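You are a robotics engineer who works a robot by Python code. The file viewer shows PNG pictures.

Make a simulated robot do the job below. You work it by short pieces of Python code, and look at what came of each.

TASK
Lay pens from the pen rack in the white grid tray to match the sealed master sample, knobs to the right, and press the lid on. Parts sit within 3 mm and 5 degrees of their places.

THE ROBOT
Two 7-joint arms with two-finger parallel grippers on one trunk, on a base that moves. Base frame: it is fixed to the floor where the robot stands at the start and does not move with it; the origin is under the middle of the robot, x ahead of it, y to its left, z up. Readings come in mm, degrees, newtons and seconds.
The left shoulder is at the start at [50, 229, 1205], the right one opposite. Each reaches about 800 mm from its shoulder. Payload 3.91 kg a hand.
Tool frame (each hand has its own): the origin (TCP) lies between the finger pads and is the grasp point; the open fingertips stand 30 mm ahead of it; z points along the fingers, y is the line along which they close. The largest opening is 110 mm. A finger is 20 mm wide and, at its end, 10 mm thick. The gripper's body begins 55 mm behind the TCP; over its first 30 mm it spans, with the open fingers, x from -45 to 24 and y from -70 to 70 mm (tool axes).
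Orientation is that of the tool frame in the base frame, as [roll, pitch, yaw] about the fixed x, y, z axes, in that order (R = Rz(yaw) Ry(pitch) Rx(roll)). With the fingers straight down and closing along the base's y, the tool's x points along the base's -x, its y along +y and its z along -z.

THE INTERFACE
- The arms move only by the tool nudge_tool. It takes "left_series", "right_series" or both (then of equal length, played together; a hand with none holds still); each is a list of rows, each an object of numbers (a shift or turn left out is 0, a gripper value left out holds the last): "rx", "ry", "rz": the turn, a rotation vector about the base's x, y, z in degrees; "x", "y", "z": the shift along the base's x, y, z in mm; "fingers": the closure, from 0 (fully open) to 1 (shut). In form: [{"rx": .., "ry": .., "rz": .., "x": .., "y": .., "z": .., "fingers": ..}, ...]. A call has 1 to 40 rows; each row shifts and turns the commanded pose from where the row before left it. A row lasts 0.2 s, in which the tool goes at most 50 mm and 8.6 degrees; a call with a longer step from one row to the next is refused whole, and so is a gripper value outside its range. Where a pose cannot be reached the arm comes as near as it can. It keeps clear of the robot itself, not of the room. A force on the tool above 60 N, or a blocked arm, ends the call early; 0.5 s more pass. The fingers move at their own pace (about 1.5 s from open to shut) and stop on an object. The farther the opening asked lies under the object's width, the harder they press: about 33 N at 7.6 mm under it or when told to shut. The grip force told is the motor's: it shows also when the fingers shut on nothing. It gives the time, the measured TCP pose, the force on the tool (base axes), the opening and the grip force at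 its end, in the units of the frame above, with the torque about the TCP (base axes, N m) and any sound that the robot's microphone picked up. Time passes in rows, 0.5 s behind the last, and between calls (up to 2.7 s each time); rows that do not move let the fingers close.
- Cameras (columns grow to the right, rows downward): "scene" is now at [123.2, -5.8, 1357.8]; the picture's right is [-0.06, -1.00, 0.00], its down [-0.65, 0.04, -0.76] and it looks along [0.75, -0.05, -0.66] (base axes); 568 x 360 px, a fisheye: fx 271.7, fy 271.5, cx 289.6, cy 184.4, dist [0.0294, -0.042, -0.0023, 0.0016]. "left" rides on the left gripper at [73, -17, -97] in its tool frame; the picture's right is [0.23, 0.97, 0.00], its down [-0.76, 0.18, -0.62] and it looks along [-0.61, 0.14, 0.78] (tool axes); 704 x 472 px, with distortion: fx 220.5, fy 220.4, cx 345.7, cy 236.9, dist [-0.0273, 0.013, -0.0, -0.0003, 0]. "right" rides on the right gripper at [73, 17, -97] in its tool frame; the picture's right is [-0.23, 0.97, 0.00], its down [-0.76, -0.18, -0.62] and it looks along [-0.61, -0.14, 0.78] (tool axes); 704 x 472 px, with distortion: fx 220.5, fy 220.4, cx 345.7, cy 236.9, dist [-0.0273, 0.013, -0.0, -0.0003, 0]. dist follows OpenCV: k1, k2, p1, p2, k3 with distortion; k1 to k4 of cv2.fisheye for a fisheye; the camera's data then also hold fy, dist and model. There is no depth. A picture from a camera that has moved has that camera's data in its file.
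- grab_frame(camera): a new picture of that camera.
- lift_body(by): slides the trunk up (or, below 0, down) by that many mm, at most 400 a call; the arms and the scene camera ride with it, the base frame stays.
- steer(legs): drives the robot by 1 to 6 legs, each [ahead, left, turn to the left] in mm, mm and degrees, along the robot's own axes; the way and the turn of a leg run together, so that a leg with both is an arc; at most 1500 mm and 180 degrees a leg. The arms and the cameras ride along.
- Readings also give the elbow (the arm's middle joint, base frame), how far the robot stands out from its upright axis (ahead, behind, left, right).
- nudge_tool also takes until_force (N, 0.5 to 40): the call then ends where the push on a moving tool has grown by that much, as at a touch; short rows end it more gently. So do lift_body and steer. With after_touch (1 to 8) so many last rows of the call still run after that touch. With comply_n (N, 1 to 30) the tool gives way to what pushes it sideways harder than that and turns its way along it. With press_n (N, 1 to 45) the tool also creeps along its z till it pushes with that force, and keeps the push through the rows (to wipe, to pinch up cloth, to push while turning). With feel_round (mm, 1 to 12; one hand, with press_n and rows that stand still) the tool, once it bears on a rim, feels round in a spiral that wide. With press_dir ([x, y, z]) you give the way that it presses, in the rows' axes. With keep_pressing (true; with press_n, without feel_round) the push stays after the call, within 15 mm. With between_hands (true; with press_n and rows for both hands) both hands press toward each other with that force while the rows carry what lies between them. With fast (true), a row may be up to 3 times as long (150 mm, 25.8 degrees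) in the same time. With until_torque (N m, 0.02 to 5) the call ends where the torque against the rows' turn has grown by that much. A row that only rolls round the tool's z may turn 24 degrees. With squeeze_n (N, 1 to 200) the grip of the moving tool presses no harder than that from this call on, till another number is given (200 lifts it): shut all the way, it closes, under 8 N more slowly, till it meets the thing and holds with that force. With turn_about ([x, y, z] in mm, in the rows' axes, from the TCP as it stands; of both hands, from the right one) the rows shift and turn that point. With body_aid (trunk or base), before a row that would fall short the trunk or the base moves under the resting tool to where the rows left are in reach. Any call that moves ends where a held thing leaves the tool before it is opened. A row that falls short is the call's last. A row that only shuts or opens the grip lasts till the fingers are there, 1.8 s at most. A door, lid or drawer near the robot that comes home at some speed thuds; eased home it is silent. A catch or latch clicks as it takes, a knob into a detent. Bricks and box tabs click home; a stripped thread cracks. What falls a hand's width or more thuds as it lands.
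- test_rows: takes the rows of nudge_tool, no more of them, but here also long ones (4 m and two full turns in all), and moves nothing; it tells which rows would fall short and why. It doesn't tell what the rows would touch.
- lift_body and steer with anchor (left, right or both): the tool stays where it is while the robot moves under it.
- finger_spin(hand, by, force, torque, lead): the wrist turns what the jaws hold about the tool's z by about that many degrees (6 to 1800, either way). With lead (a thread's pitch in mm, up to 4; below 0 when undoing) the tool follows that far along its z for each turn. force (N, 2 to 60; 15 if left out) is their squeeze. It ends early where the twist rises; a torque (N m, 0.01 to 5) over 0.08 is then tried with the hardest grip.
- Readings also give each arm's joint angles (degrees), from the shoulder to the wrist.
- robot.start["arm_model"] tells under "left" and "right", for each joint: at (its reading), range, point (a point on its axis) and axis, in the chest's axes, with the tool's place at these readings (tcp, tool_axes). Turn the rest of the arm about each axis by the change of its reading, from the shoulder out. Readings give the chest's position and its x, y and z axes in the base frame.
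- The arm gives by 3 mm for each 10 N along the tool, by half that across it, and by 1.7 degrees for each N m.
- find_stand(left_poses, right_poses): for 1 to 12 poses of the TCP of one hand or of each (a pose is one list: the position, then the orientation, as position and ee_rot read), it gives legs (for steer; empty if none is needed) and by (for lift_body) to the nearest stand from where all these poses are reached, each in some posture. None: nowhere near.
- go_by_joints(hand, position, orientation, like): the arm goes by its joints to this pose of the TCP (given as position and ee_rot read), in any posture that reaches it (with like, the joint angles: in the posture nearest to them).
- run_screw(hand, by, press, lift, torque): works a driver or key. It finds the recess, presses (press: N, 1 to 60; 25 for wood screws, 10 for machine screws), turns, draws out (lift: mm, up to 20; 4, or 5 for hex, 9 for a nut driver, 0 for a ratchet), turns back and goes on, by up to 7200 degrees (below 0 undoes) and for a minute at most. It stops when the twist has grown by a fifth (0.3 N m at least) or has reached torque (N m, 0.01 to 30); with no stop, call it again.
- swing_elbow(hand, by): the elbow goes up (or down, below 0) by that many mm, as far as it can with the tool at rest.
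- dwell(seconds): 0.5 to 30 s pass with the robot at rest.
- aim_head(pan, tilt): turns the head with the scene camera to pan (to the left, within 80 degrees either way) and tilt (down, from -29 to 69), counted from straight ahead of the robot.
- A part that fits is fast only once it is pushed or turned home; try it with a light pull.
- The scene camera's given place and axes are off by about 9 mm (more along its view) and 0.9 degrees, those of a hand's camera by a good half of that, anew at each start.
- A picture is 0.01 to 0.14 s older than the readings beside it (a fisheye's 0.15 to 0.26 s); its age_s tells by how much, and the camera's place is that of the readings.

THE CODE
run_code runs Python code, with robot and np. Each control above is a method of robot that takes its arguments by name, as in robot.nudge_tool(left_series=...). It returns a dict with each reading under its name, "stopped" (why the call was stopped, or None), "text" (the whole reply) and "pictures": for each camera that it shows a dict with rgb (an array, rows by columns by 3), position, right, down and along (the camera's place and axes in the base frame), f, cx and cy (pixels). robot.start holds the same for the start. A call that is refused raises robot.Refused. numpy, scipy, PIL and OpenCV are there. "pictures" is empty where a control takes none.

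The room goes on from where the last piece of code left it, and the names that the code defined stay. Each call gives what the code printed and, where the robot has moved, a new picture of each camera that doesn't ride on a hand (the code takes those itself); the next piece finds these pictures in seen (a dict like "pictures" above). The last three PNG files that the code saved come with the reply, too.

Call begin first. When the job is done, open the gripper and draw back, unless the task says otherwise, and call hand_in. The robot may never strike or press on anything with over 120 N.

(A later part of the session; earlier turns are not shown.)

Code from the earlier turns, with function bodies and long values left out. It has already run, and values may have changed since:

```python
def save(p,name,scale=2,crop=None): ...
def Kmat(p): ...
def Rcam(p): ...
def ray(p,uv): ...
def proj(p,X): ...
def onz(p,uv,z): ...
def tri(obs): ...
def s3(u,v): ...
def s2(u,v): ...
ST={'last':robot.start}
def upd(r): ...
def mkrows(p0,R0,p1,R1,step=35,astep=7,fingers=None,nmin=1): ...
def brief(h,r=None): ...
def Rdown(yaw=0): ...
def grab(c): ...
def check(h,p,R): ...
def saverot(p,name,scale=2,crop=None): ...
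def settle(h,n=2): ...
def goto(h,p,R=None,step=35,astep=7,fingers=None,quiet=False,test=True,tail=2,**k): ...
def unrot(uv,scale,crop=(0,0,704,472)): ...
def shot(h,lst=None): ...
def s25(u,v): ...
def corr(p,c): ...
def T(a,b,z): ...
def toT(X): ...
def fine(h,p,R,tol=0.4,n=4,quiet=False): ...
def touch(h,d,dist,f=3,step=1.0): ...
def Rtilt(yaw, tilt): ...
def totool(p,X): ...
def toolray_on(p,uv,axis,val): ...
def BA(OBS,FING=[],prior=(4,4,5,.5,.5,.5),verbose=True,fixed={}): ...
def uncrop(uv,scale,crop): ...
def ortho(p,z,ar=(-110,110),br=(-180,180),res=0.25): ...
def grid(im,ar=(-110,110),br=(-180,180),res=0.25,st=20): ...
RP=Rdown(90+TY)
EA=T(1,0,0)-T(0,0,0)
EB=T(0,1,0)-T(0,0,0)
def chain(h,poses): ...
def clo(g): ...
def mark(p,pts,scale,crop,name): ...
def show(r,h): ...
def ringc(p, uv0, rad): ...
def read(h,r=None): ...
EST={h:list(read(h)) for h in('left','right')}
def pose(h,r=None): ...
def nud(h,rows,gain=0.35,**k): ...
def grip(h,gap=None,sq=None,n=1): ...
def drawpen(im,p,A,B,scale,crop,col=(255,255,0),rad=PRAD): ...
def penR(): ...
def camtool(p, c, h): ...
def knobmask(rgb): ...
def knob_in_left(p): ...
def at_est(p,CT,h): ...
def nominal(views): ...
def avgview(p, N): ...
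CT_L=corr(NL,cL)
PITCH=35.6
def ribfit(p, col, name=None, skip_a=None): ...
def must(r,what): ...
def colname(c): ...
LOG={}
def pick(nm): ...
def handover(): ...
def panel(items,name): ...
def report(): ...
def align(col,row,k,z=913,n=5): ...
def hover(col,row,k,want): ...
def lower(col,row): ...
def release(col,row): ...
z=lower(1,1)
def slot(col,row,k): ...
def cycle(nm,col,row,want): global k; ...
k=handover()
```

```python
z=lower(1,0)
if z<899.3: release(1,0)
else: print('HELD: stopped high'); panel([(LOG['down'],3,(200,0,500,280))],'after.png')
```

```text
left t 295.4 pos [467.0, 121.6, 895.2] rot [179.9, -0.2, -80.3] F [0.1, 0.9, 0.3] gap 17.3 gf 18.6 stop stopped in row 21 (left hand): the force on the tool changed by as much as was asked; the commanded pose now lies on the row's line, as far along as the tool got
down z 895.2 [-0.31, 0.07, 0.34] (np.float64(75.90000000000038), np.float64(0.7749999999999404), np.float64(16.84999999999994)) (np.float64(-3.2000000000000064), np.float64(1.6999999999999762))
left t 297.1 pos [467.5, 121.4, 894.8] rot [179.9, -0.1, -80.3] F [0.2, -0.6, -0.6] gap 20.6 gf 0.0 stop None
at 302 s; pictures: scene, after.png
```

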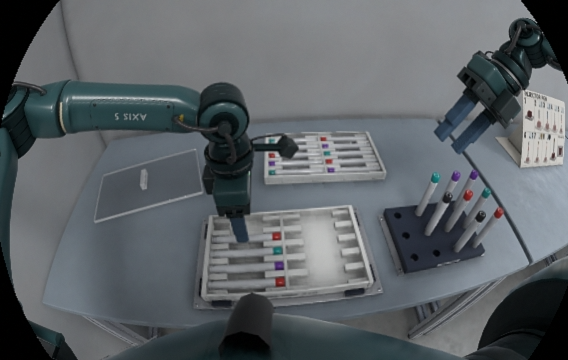

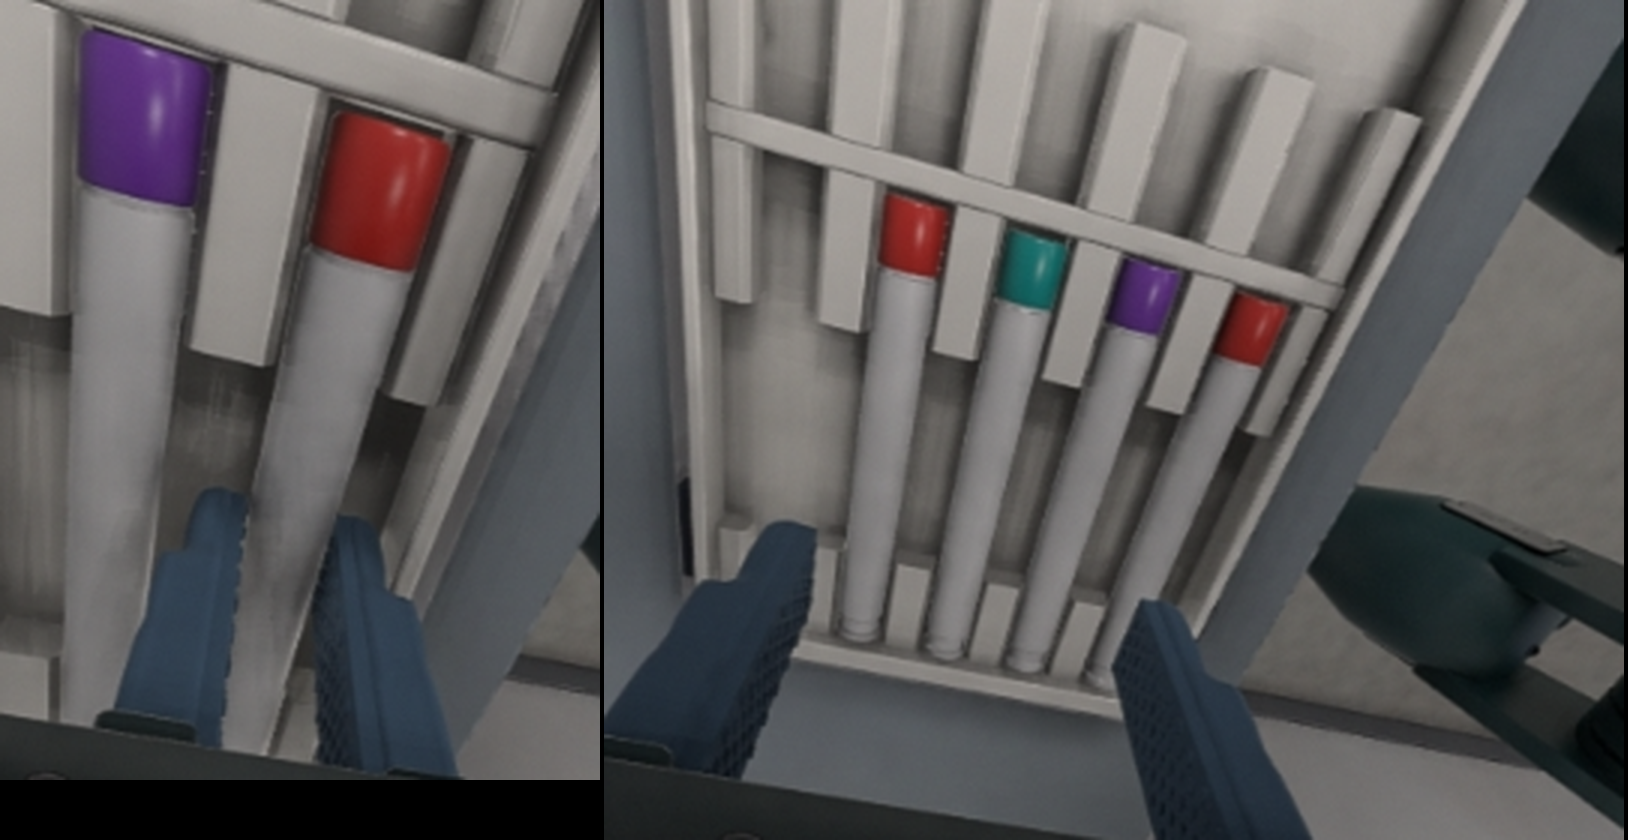

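```python
def lower(col,row):
    r=touch('left',[0,0,-1],24,f=2.5)
    p=shot('left'); LOG['down']=p; z=ST['last']['left_position'][2]
    print('down z',z,ST['last']['left_mean force'],knob_in_left(p)[:3],ribfit(p,col)[:2])
    return z
cycle('B3',1,4,'purple')
```

```text
right t 314.5 pos [677.2, -321.2, 998.6] rot [180.0, 0.0, 9.9] F [-0.5, 0.2, 0.6] gap 18.0 gf 12.5 stop None
left t 331.9 pos [537.1, 27.7, 1153.9] rot [-179.9, -0.1, -80.1] F [-2.9, -0.5, 0.6] gap 17.7 gf 19.1 stop None
right t 332.9 pos [548.5, -39.3, 1128.8] rot [-90.1, 0.4, 10.0] F [-0.6, -0.8, -0.2] gap 40.1 gf 0.0 stop None
knob (np.float64(74.80000000000035), np.float64(0.24999999999994316), np.float64(17.29999999999994), array([ 98.,  51., 134.])) purple
fit -0.6 2.4 [(-61, -1.4), ('b', 2.6), (-25, -0.6), ('b', 2.4), (10, -0.2), ('b', 2.4), (46, 0.6), ('b', 2.4)]
fit -0.1 0.9 [(-61, -1.0), ('b', 1.0), (-25, -0.2), ('b', 1.0), (10, 0.4), ('b', 0.8), (46, 1.0), ('b', 0.8)]
fit -0.3 -0.5 [(-61, -1.2), ('b', -0.4), (-25, -0.4), ('b', -0.4), (10, 0.2), ('b', -0.6), (46, 0.8), ('b', -0.8)]
left off by [0.3 0.5 0. ]
left t 348.8 pos [608.7, 147.0, 897.6] rot [-179.9, 0.0, -80.0] F [0.9, 0.2, -0.4] gap 17.7 gf 19.2 stop stopped in row 19 (left hand): the force on the tool changed by as much as was asked; the commanded pose now lies on the row's line, as far along as the tool got
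down z 897.6 [-0.07, -0.17, 0.33] (np.float64(74.90000000000035), np.float64(0.849999999999941), np.float64(16.099999999999945)) (np.float64(0.5999999999999801), np.float64(1.7999999999999758))
left t 350.6 pos [608.7, 146.7, 896.3] rot [-179.9, 0.0, -80.0] F [0.2, 0.0, -0.3] gap 20.6 gf 0.1 stop None
at 355 s; pictures: scene, fit.png, rep.png, after.png
```

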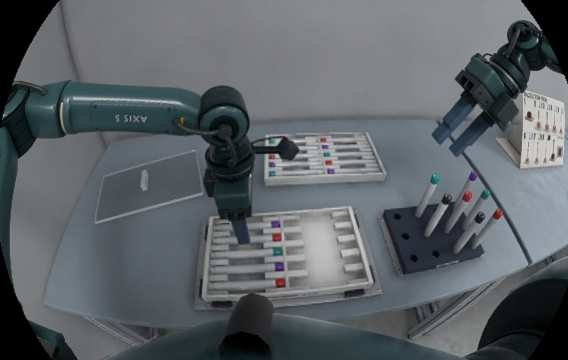

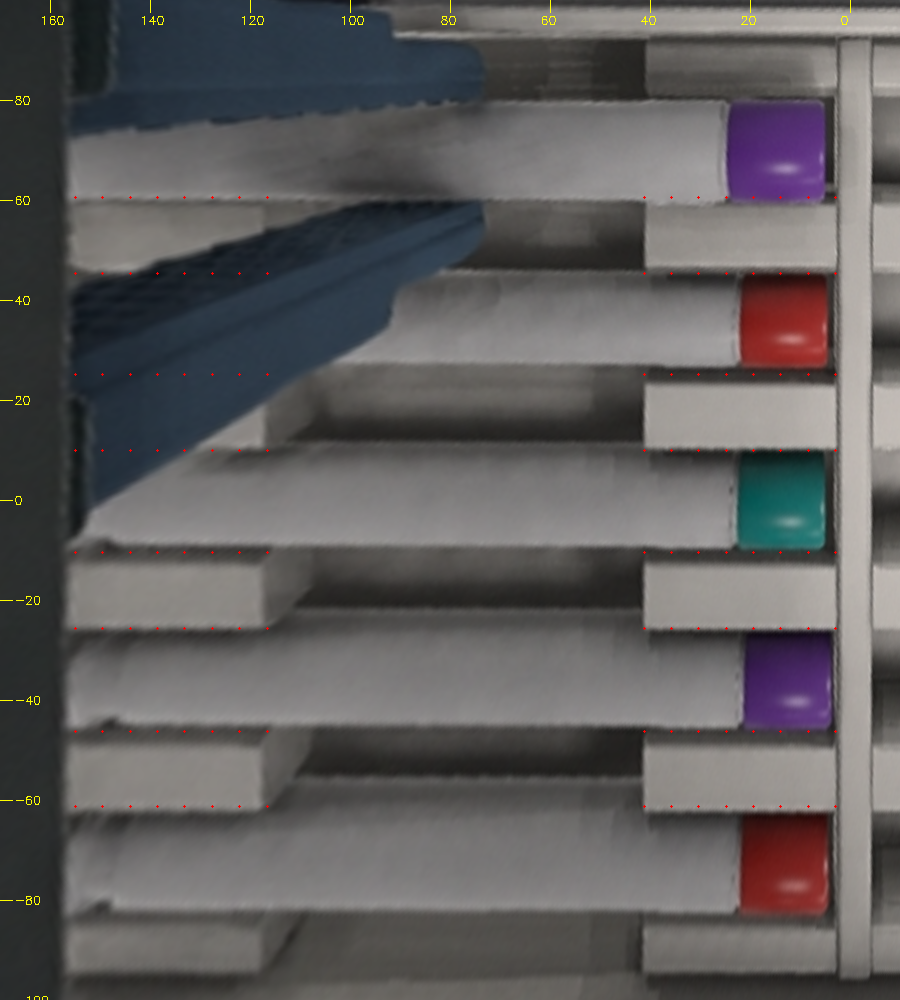

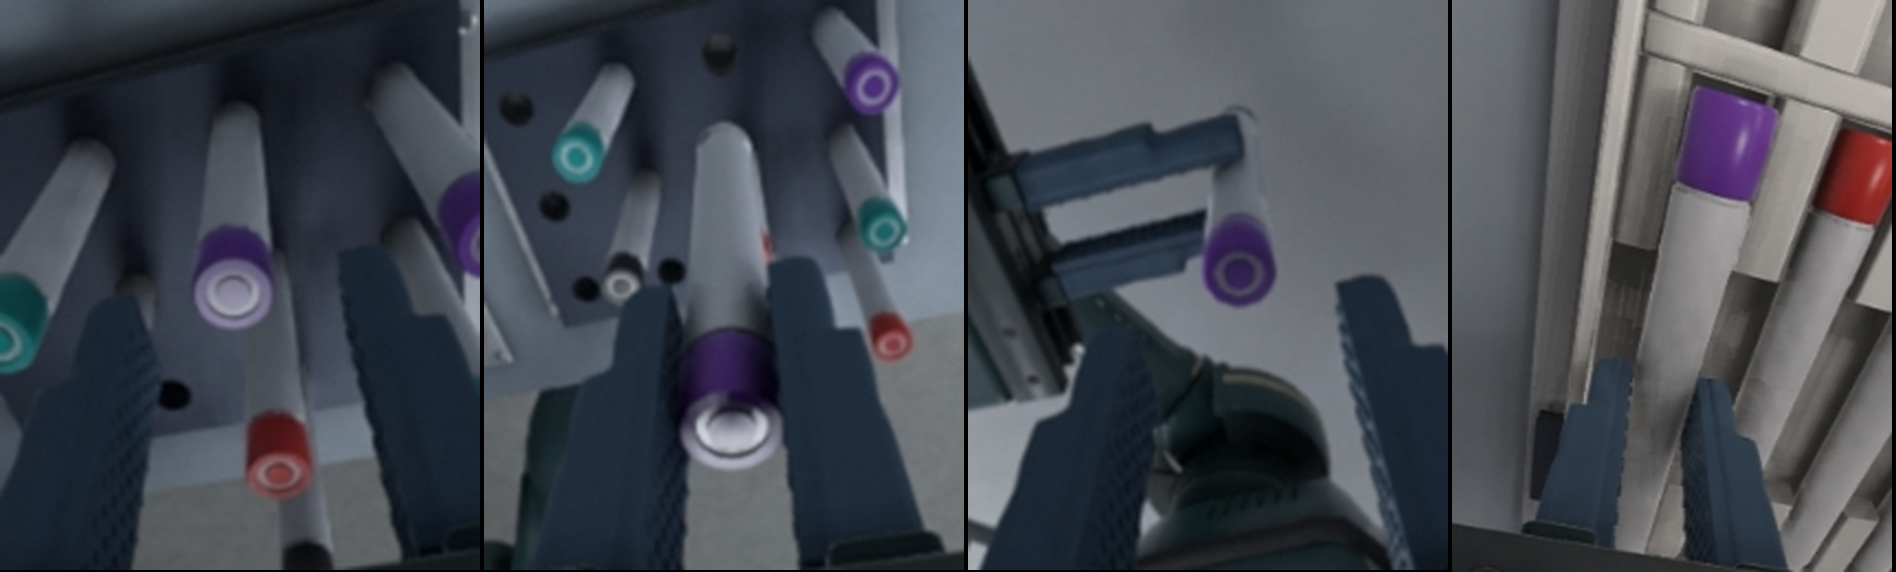

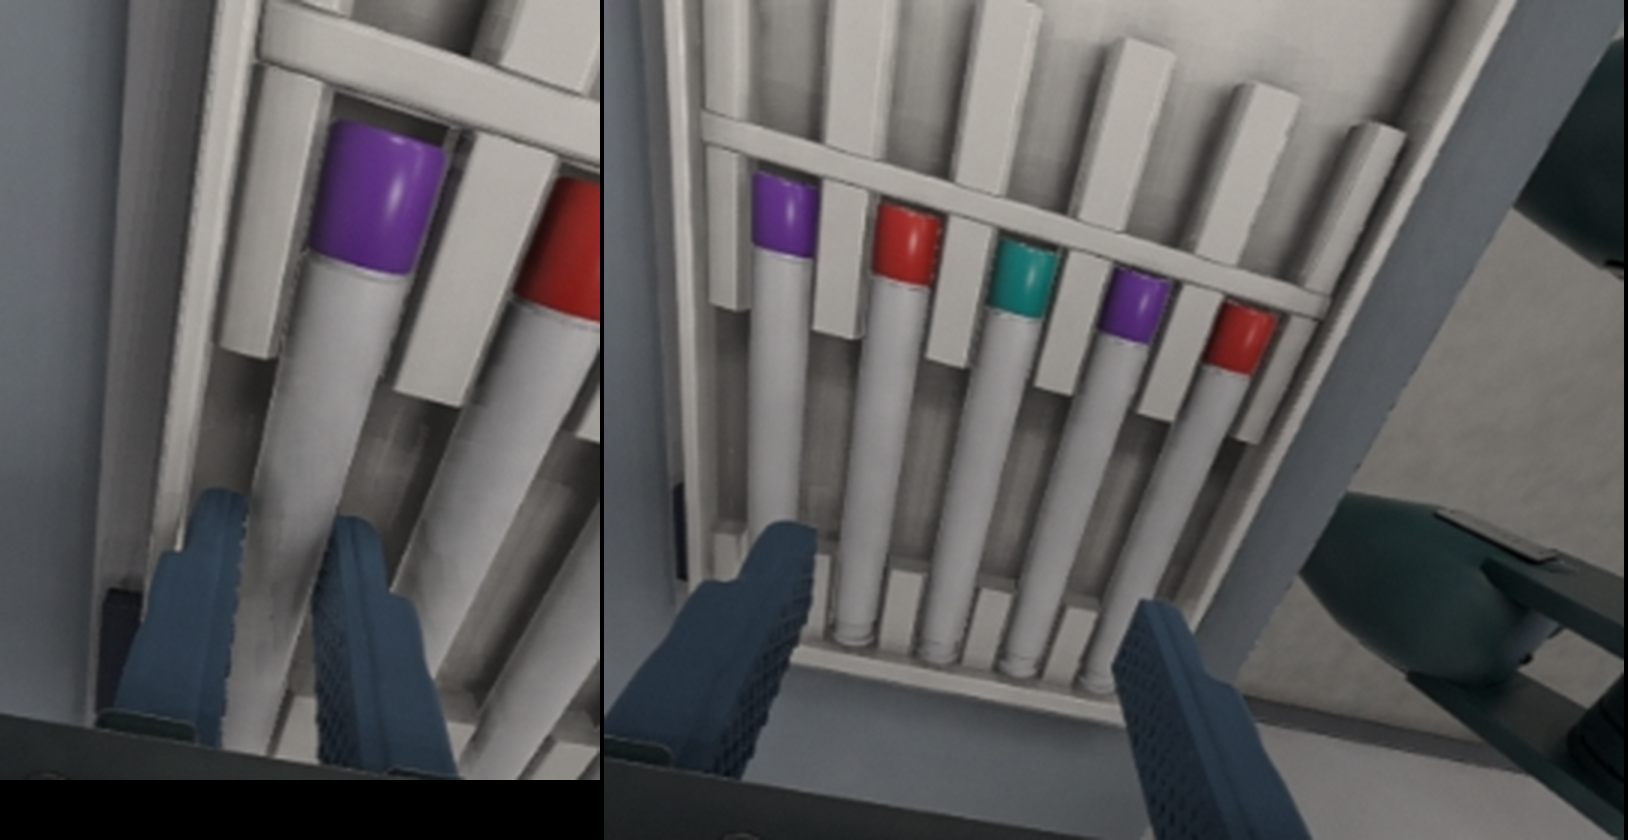

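```python
pick('M3'); k=handover(); e=hover(-1,2,k,'red'); report()
```

```text
right t 365.5 pos [618.5, -330.8, 997.8] rot [-180.0, 0.0, 10.0] F [0.4, 0.1, 0.0] gap 18.0 gf 12.6 stop None
left t 382.2 pos [538.1, 29.1, 1154.3] rot [-179.9, 0.1, -80.1] F [2.5, 0.9, -0.4] gap 17.6 gf 19.2 stop None
right t 383.2 pos [549.4, -40.0, 1129.2] rot [-90.0, 0.3, 10.0] F [0.5, -0.3, -0.2] gap 40.2 gf 0.0 stop None
knob (np.float64(76.60000000000038), np.float64(0.14999999999994262), np.float64(17.29999999999994), array([160.,  42.,  38.])) red
fit -0.2 -0.7 [(-61, 0.4), ('b', -0.8), (-25, -0.4), ('b', -0.8), (25, -0.2), ('b', -0.6), (61, -2.0), ('b', -0.6)]
fit 0.2 -0.0 [(-61, 1.2), ('b', -0.2), (-25, 0.2), ('b', -0.2), (25, 0.2), ('b', 0.2), (61, -0.4), ('b', -0.0)]
left off by [-0.2 -0.   0. ]
at 394 s; pictures: scene, fit.png, rep.png
```

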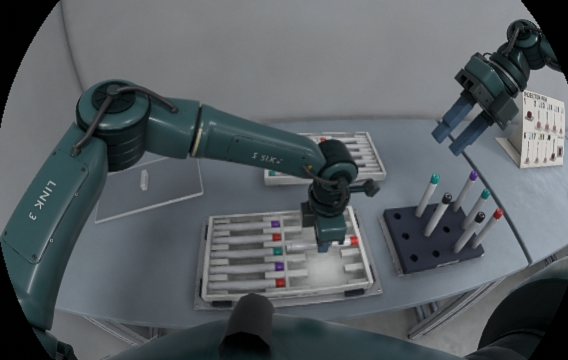

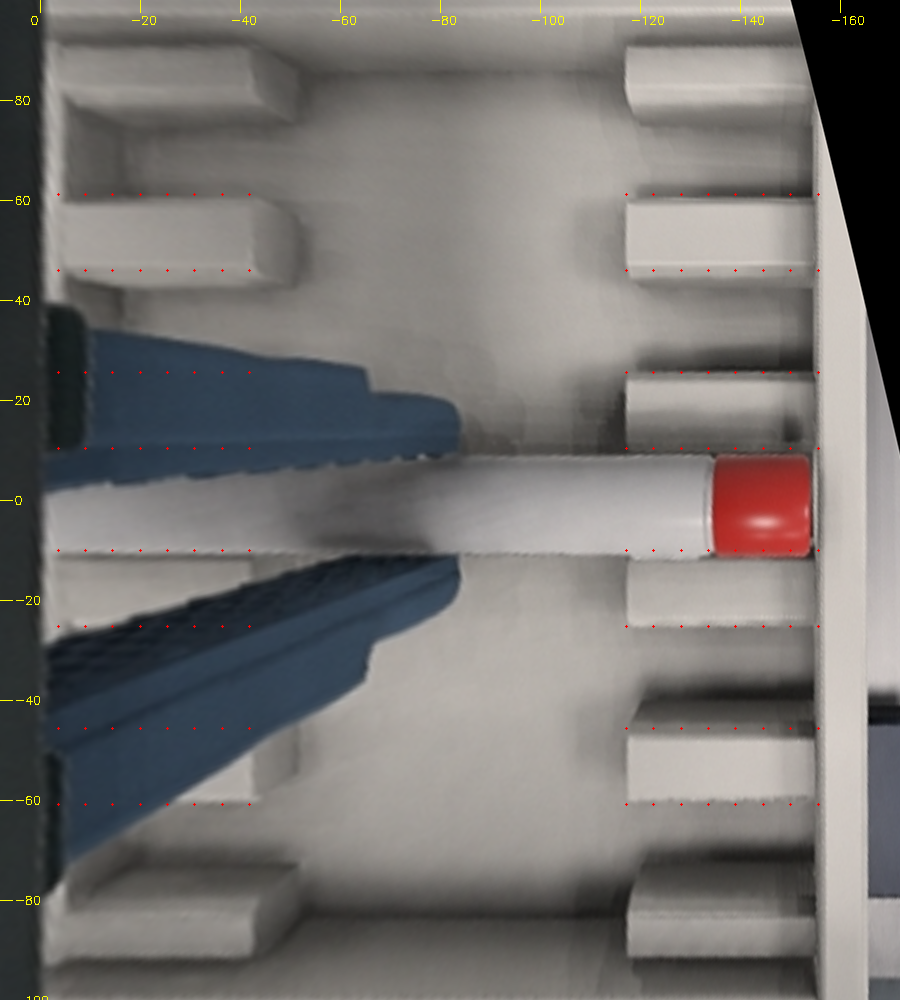

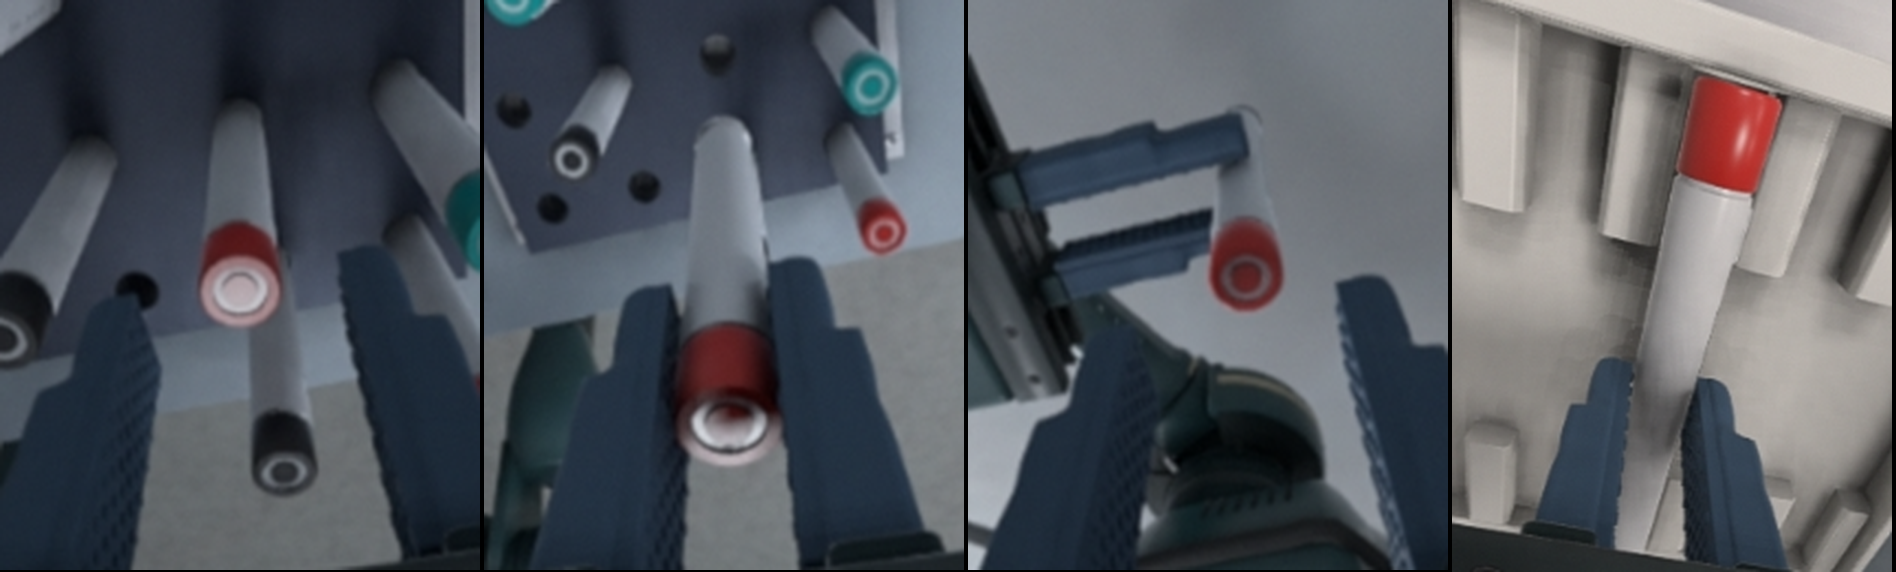

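```python
def slot(col,row,k):
    sa=(row-2)*PITCH; sa-=0.25*np.sign(sa)*(abs(row-2)==2)
    return sa,(5.5 if col>0 else -152.9)+k[0]
s=0.6*EB; nud('left',[dict(x=float(s[0]),y=float(s[1]))],gain=0)
z=lower(-1,2)
if z<899.3: release(-1,2)
else: print('HELD: stopped high'); panel([(LOG['down'],3,(200,0,500,280))],'after.png')
```

```text
left t 398.1 pos [566.5, -23.6, 897.7] rot [179.9, 0.1, -80.2] F [0.2, -0.2, -0.2] gap 17.6 gf 19.4 stop stopped in row 19 (left hand): the force on the tool changed by as much as was asked; the commanded pose now lies on the row's line, as far along as the tool got
down z 897.7 [0.43, 0.19, 0.25] (np.float64(76.40000000000038), np.float64(0.7999999999999412), np.float64(16.199999999999946)) (np.float64(0.3999999999999808), np.float64(-0.10000000000001741))
left t 399.8 pos [566.5, -23.6, 897.7] rot [179.9, 0.1, -80.2] F [-0.2, 0.3, 0.1] gap 22.5 gf 0.0 stop None
at 404 s; pictures: scene, after.png
```

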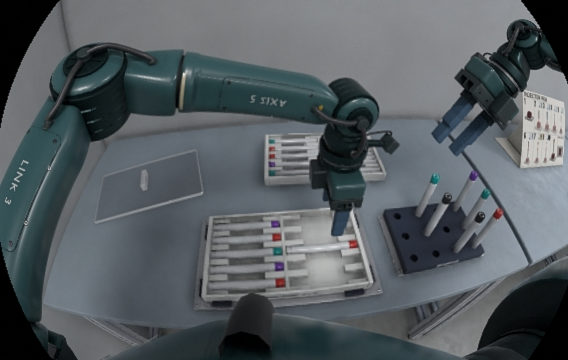

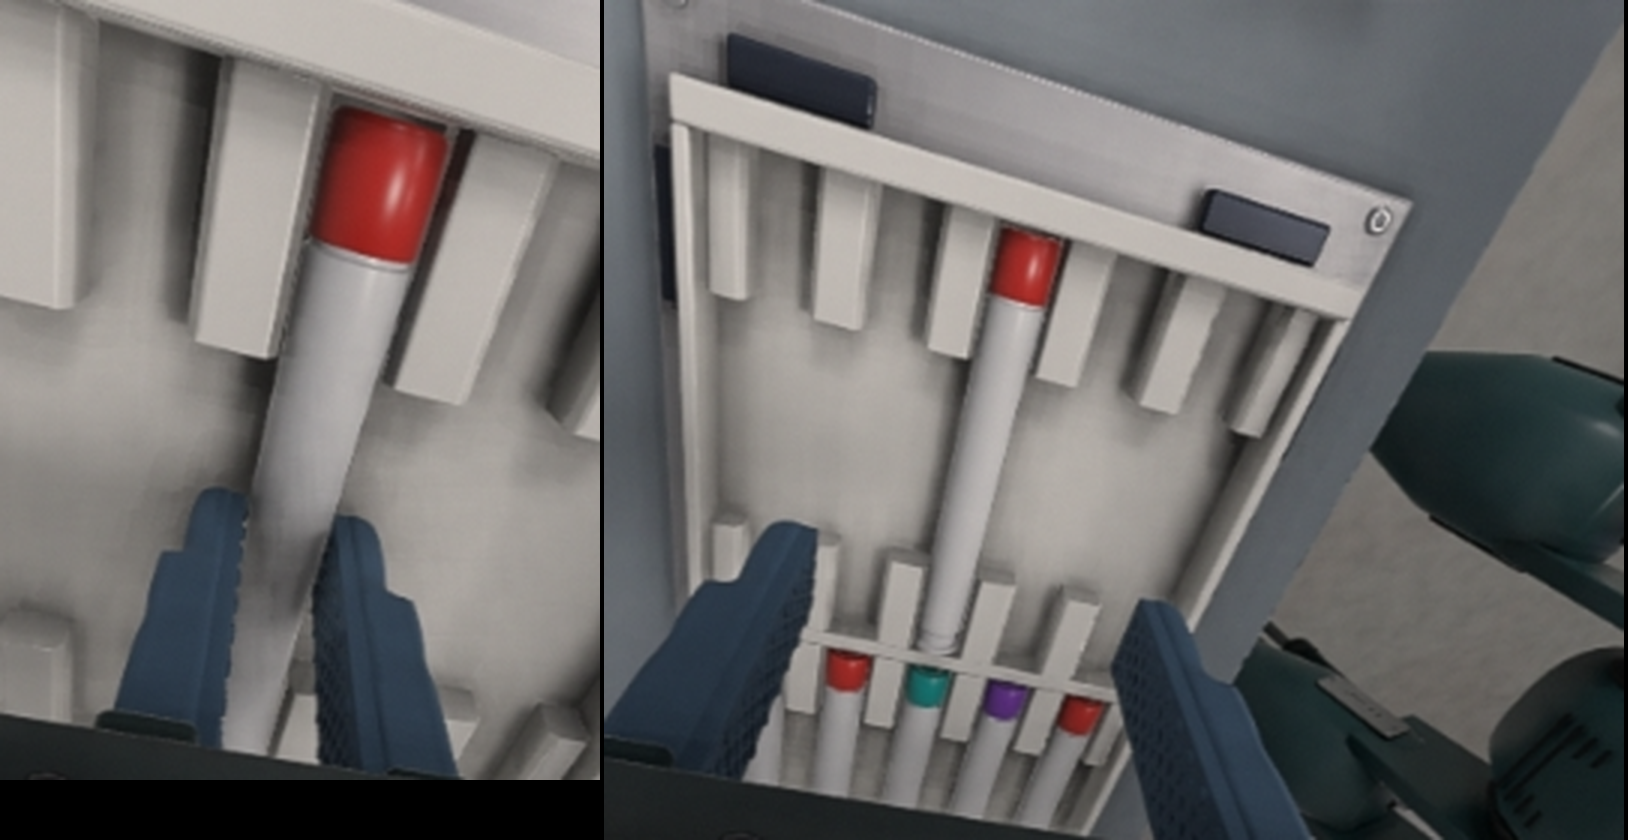

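```python
cycle('F4',-1,1,'red')
```

```text
right t 414.7 pos [571.8, -399.0, 998.5] rot [180.0, 0.0, 9.7] F [0.5, -0.7, -0.6] gap 18.0 gf 12.7 stop None
left t 431.7 pos [536.9, 26.6, 1155.9] rot [-179.9, 0.2, -79.9] F [1.8, 0.3, 0.2] gap 17.5 gf 19.3 stop None
right t 432.7 pos [549.4, -39.7, 1129.6] rot [-90.2, -0.2, 9.7] F [0.4, -0.6, 0.1] gap 40.2 gf 0.1 stop None
knob (np.float64(74.30000000000035), np.float64(0.12499999999994316), np.float64(17.349999999999937), array([168.,  44.,  40.])) red
fit -2.6 0.3 [(-61, -0.8), ('b', 0.4), (-10, -2.4), ('b', 0.4), (25, -2.8), ('b', 0.2), (61, -2.6), ('b', 0.2)]
fit -0.2 -0.8 [(-61, 1.4), ('b', -0.6), (-10, -0.2), ('b', -0.6), (25, -0.4), ('b', -0.8), (61, -0.2), ('b', -1.0)]
fit -0.3 -0.8 [(-61, 1.4), ('b', -0.6), (-10, -0.2), ('b', -0.8), (25, -0.4), ('b', -1.0), (61, -0.2), ('b', -1.0)]
fit -0.1 0.5 [(-61, 1.6), ('b', 0.8), (-10, -0.0), ('b', 0.6), (25, -0.2), ('b', 0.4), (61, -0.2), ('b', 0.2)]
left off by [ 0.1 -0.5  0. ]
left t 449.2 pos [529.9, -32.5, 899.7] rot [-179.8, 0.1, -80.2] F [2.3, 1.7, -0.3] gap 17.5 gf 19.0 stop stopped in row 15 (left hand): the force on the tool changed by as much as was asked; the commanded pose now lies on the row's line, as far along as the tool got
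down z 900.0 [2.69, -0.06, -0.11] (np.float64(74.20000000000034), np.float64(0.44999999999994067), np.float64(16.49999999999994)) (np.float64(-2.500000000000009), np.float64(0.09999999999998188))
HELD: stopped high
at 450 s; pictures: scene, fit.png, rep.png, after.png
```

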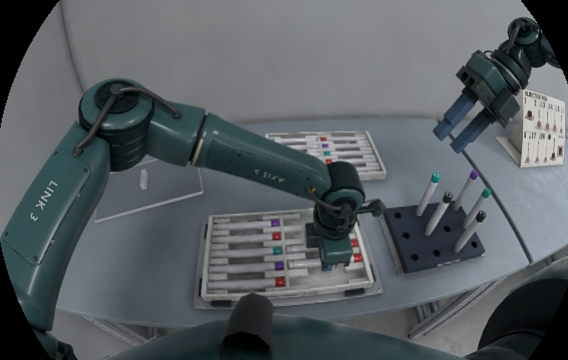

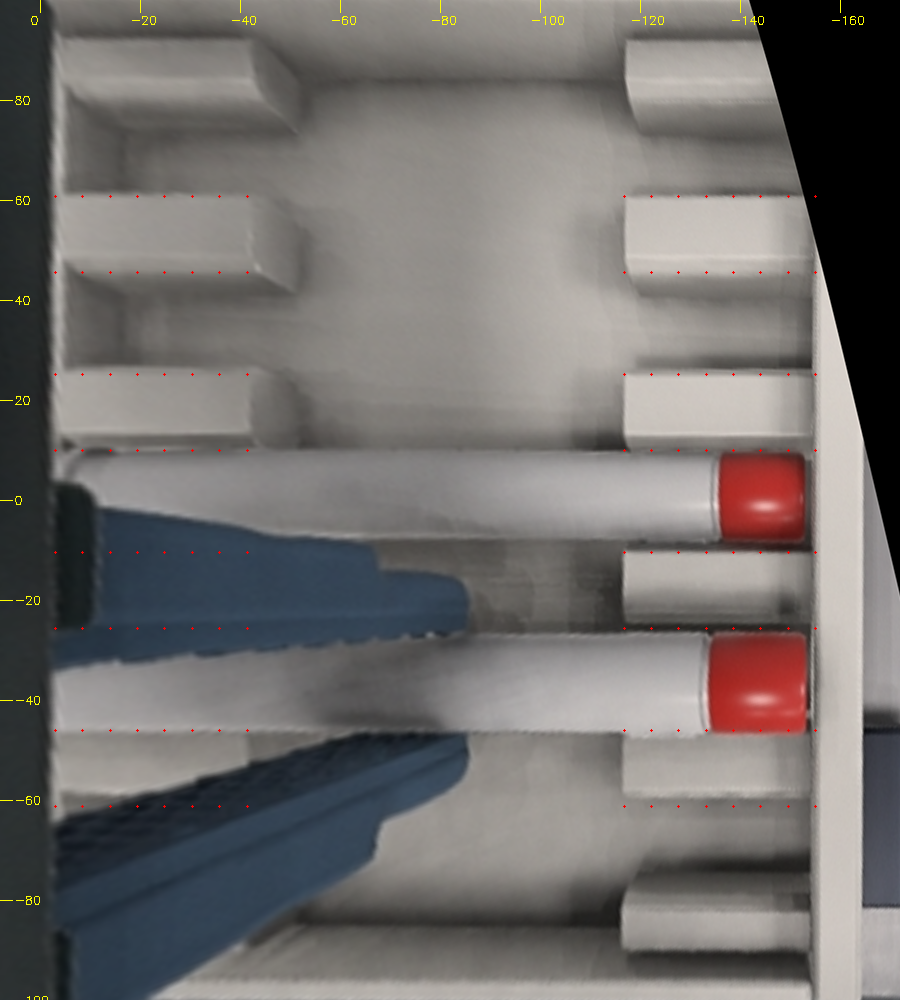

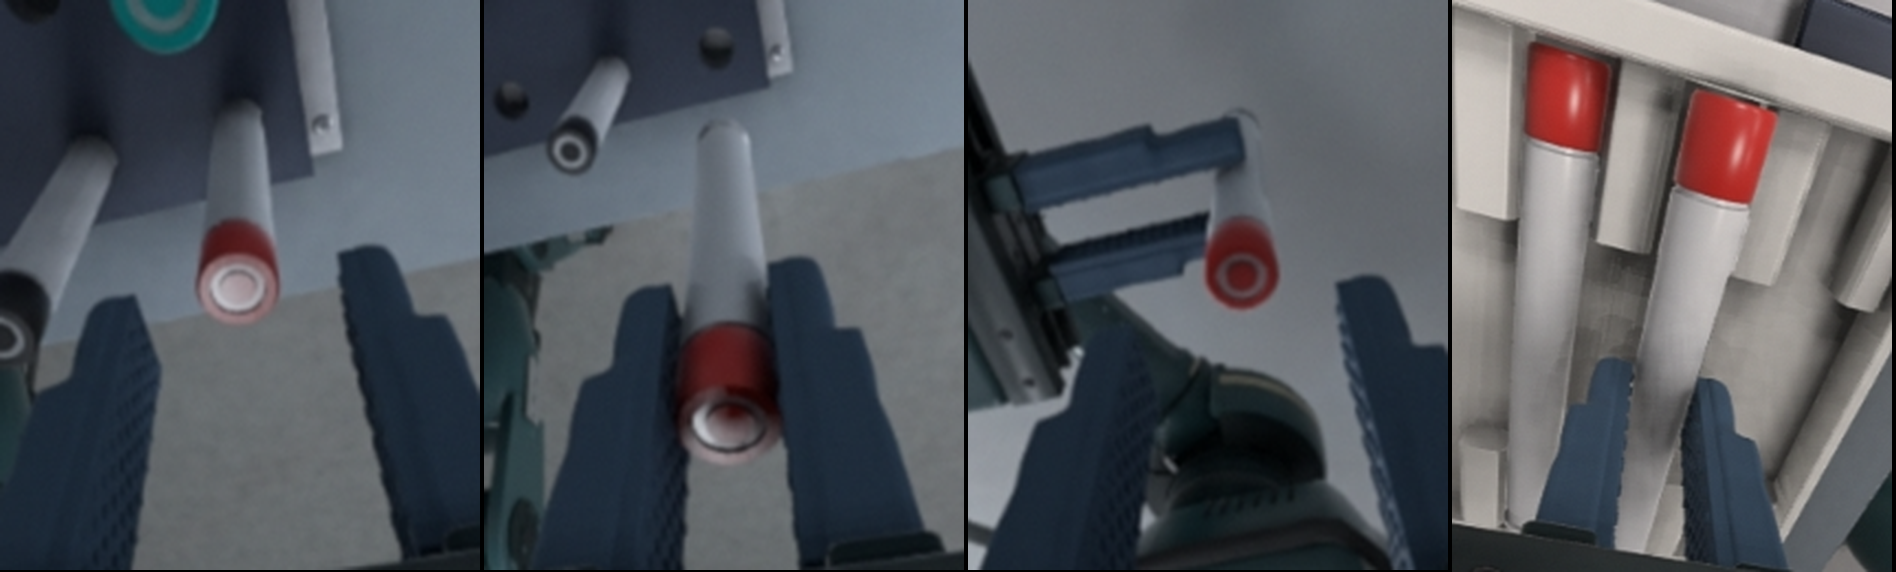

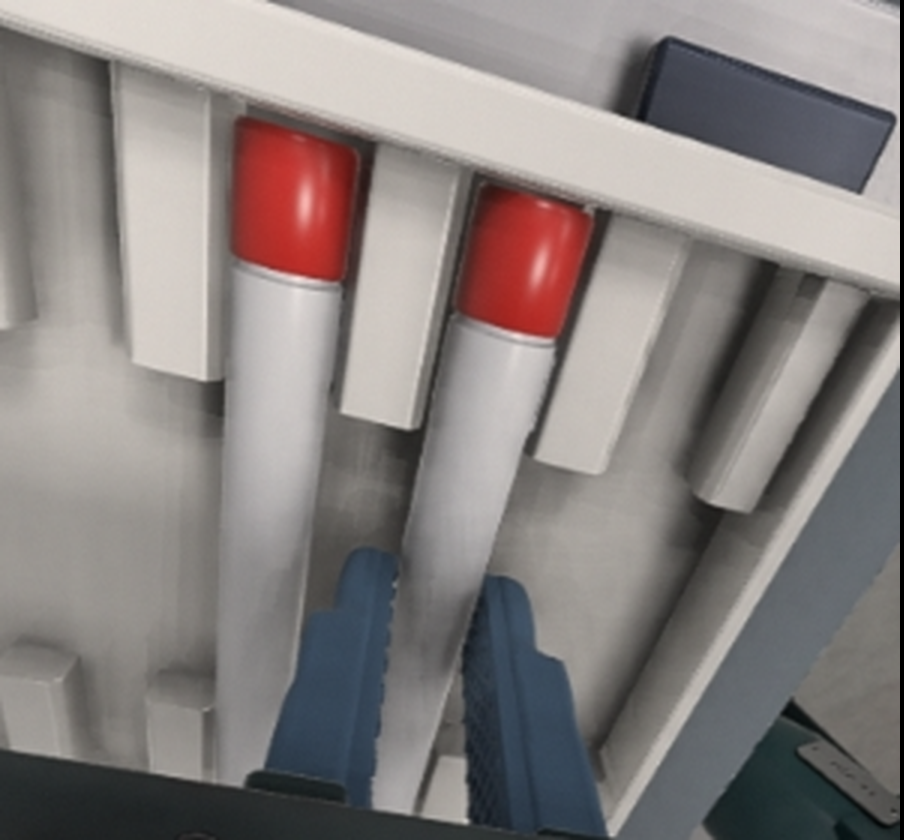

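```python
s=0.8*EA; r=nud('left',[dict(x=float(s[0]),y=float(s[1]))]+[dict(x=0.)]*3,gain=0); brief('left'); print(r.get('left_mean force'))
r=touch('left',[0,0,-1],7,f=2.5)
p=shot('left'); LOG['down']=p; z=ST['last']['left_position'][2]; print(z,ST['last']['left_mean force'],knob_in_left(p)[:3])
if z<899.0: release(-1,1)
else: print('HELD: stopped high'); panel([(LOG['down'],3,(200,0,500,280))],'after.png')
```

```text
left t 450.6 pos [530.6, -33.1, 900.0] rot [-179.9, 0.1, -80.1] F [1.7, 1.1, -0.2] gap 17.5 gf 19.6 stop None
[1.16, 0.59, 0.16]
left t 452.0 pos [530.2, -33.7, 897.4] rot [-179.9, 0.1, -80.2] F [1.0, -0.2, 1.2] gap 17.5 gf 18.7 stop stopped in row 4 (left hand): the force on the tool changed by as much as was asked; the commanded pose now lies on the row's line, as far along as the tool got
897.4 [0.25, -0.01, 0.02] (np.float64(74.00000000000034), np.float64(0.6499999999999408), np.float64(16.29999999999994))
left t 453.5 pos [530.2, -33.7, 897.4] rot [-179.9, 0.1, -80.2] F [-0.2, -0.3, 0.6] gap 22.7 gf 0.0 stop None
at 457 s; pictures: scene, after.png
```

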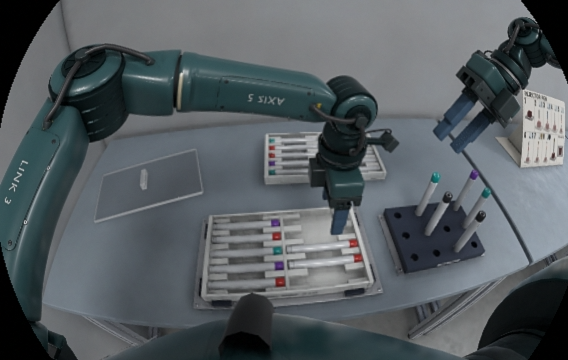

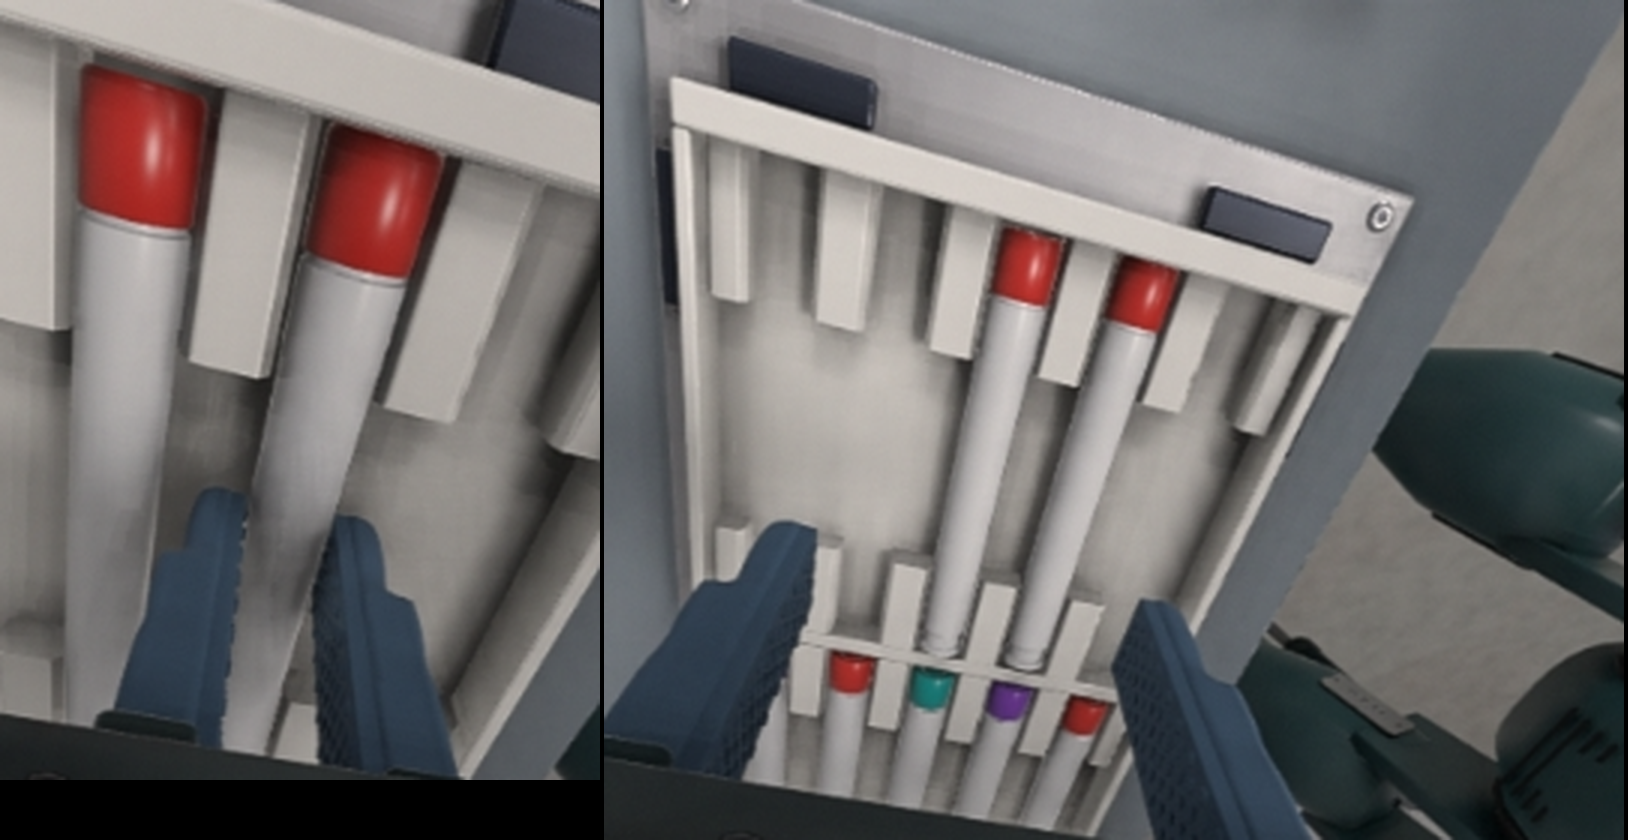

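```python
_ribfit0=ribfit
def ribfit(p,col,name=None):
    da,db,per=_ribfit0(p,col,name)
    ca=toT(at_est(p,CT_L,'left')['position'])[0]
    E=np.array([(e,d) for e,d in per if e!='b' and abs(d-da)<2.5],float)
    d=E[:,1]+0.75*np.sign(E[:,0]-ca); x=E[:,0]-ca
    # ridge fit of offset and scale
    A=np.vstack([np.c_[np.ones(len(x)),x/100],[0,0.3]]); s=np.linalg.lstsq(A,np.r_[d,0],rcond=None)[0]
    return float(s[0]),float(db),per
cycle('B4',-1,3,'purple')
```

```text
right t 469.0 pos [688.0, -379.4, 997.3] rot [-179.5, -0.2, 10.0] F [-1.0, 1.1, 0.9] gap 18.3 gf 12.5 stop None
left t 486.0 pos [537.7, 27.0, 1153.4] rot [179.6, -0.1, -80.2] F [-1.8, -0.5, -0.3] gap 17.6 gf 19.1 stop None
right t 487.0 pos [548.8, -39.2, 1131.6] rot [-90.2, -0.1, 10.0] F [0.1, 0.1, 0.0] gap 39.9 gf 0.1 stop None
knob (np.float64(74.10000000000034), np.float64(0.5499999999999412), np.float64(17.69999999999994), array([ 95.,  50., 130.])) purple
fit -0.6 1.5 [(-61, -0.8), ('b', 1.4), (-25, -1.0), ('b', 1.6), (10, -0.4), ('b', 1.6), (61, -1.0), ('b', 1.6)]
fit 1.1 -0.2 [(-61, 1.8), ('b', -0.2), (-25, 1.4), ('b', -0.0), (10, 1.6), ('b', -0.2), (61, 0.6), ('b', -0.2)]
fit 0.1 -0.1 [(-61, 0.8), ('b', -0.2), (-25, 0.4), ('b', -0.0), (10, 0.6), ('b', -0.0), (61, -0.4), ('b', -0.0)]
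left off by [-0.1  0.1  0. ]
left t 503.0 pos [601.8, -18.9, 896.5] rot [179.8, 0.0, -79.9] F [-0.8, 0.9, -0.8] gap 17.6 gf 19.0 stop stopped in row 19 (left hand): the force on the tool changed by as much as was asked; the commanded pose now lies on the row's line, as far along as the tool got
down z 896.6 [-0.83, -0.31, -0.06] (np.float64(73.90000000000035), np.float64(1.0999999999999392), np.float64(16.199999999999942)) (0.6453157350280387, -0.10000000000001741)
left t 504.5 pos [602.2, -18.8, 896.7] rot [179.9, 0.0, -80.3] F [0.0, 0.4, 0.3] gap 22.5 gf 0.0 stop None
at 508 s; pictures: scene, fit.png, rep.png, after.png
```

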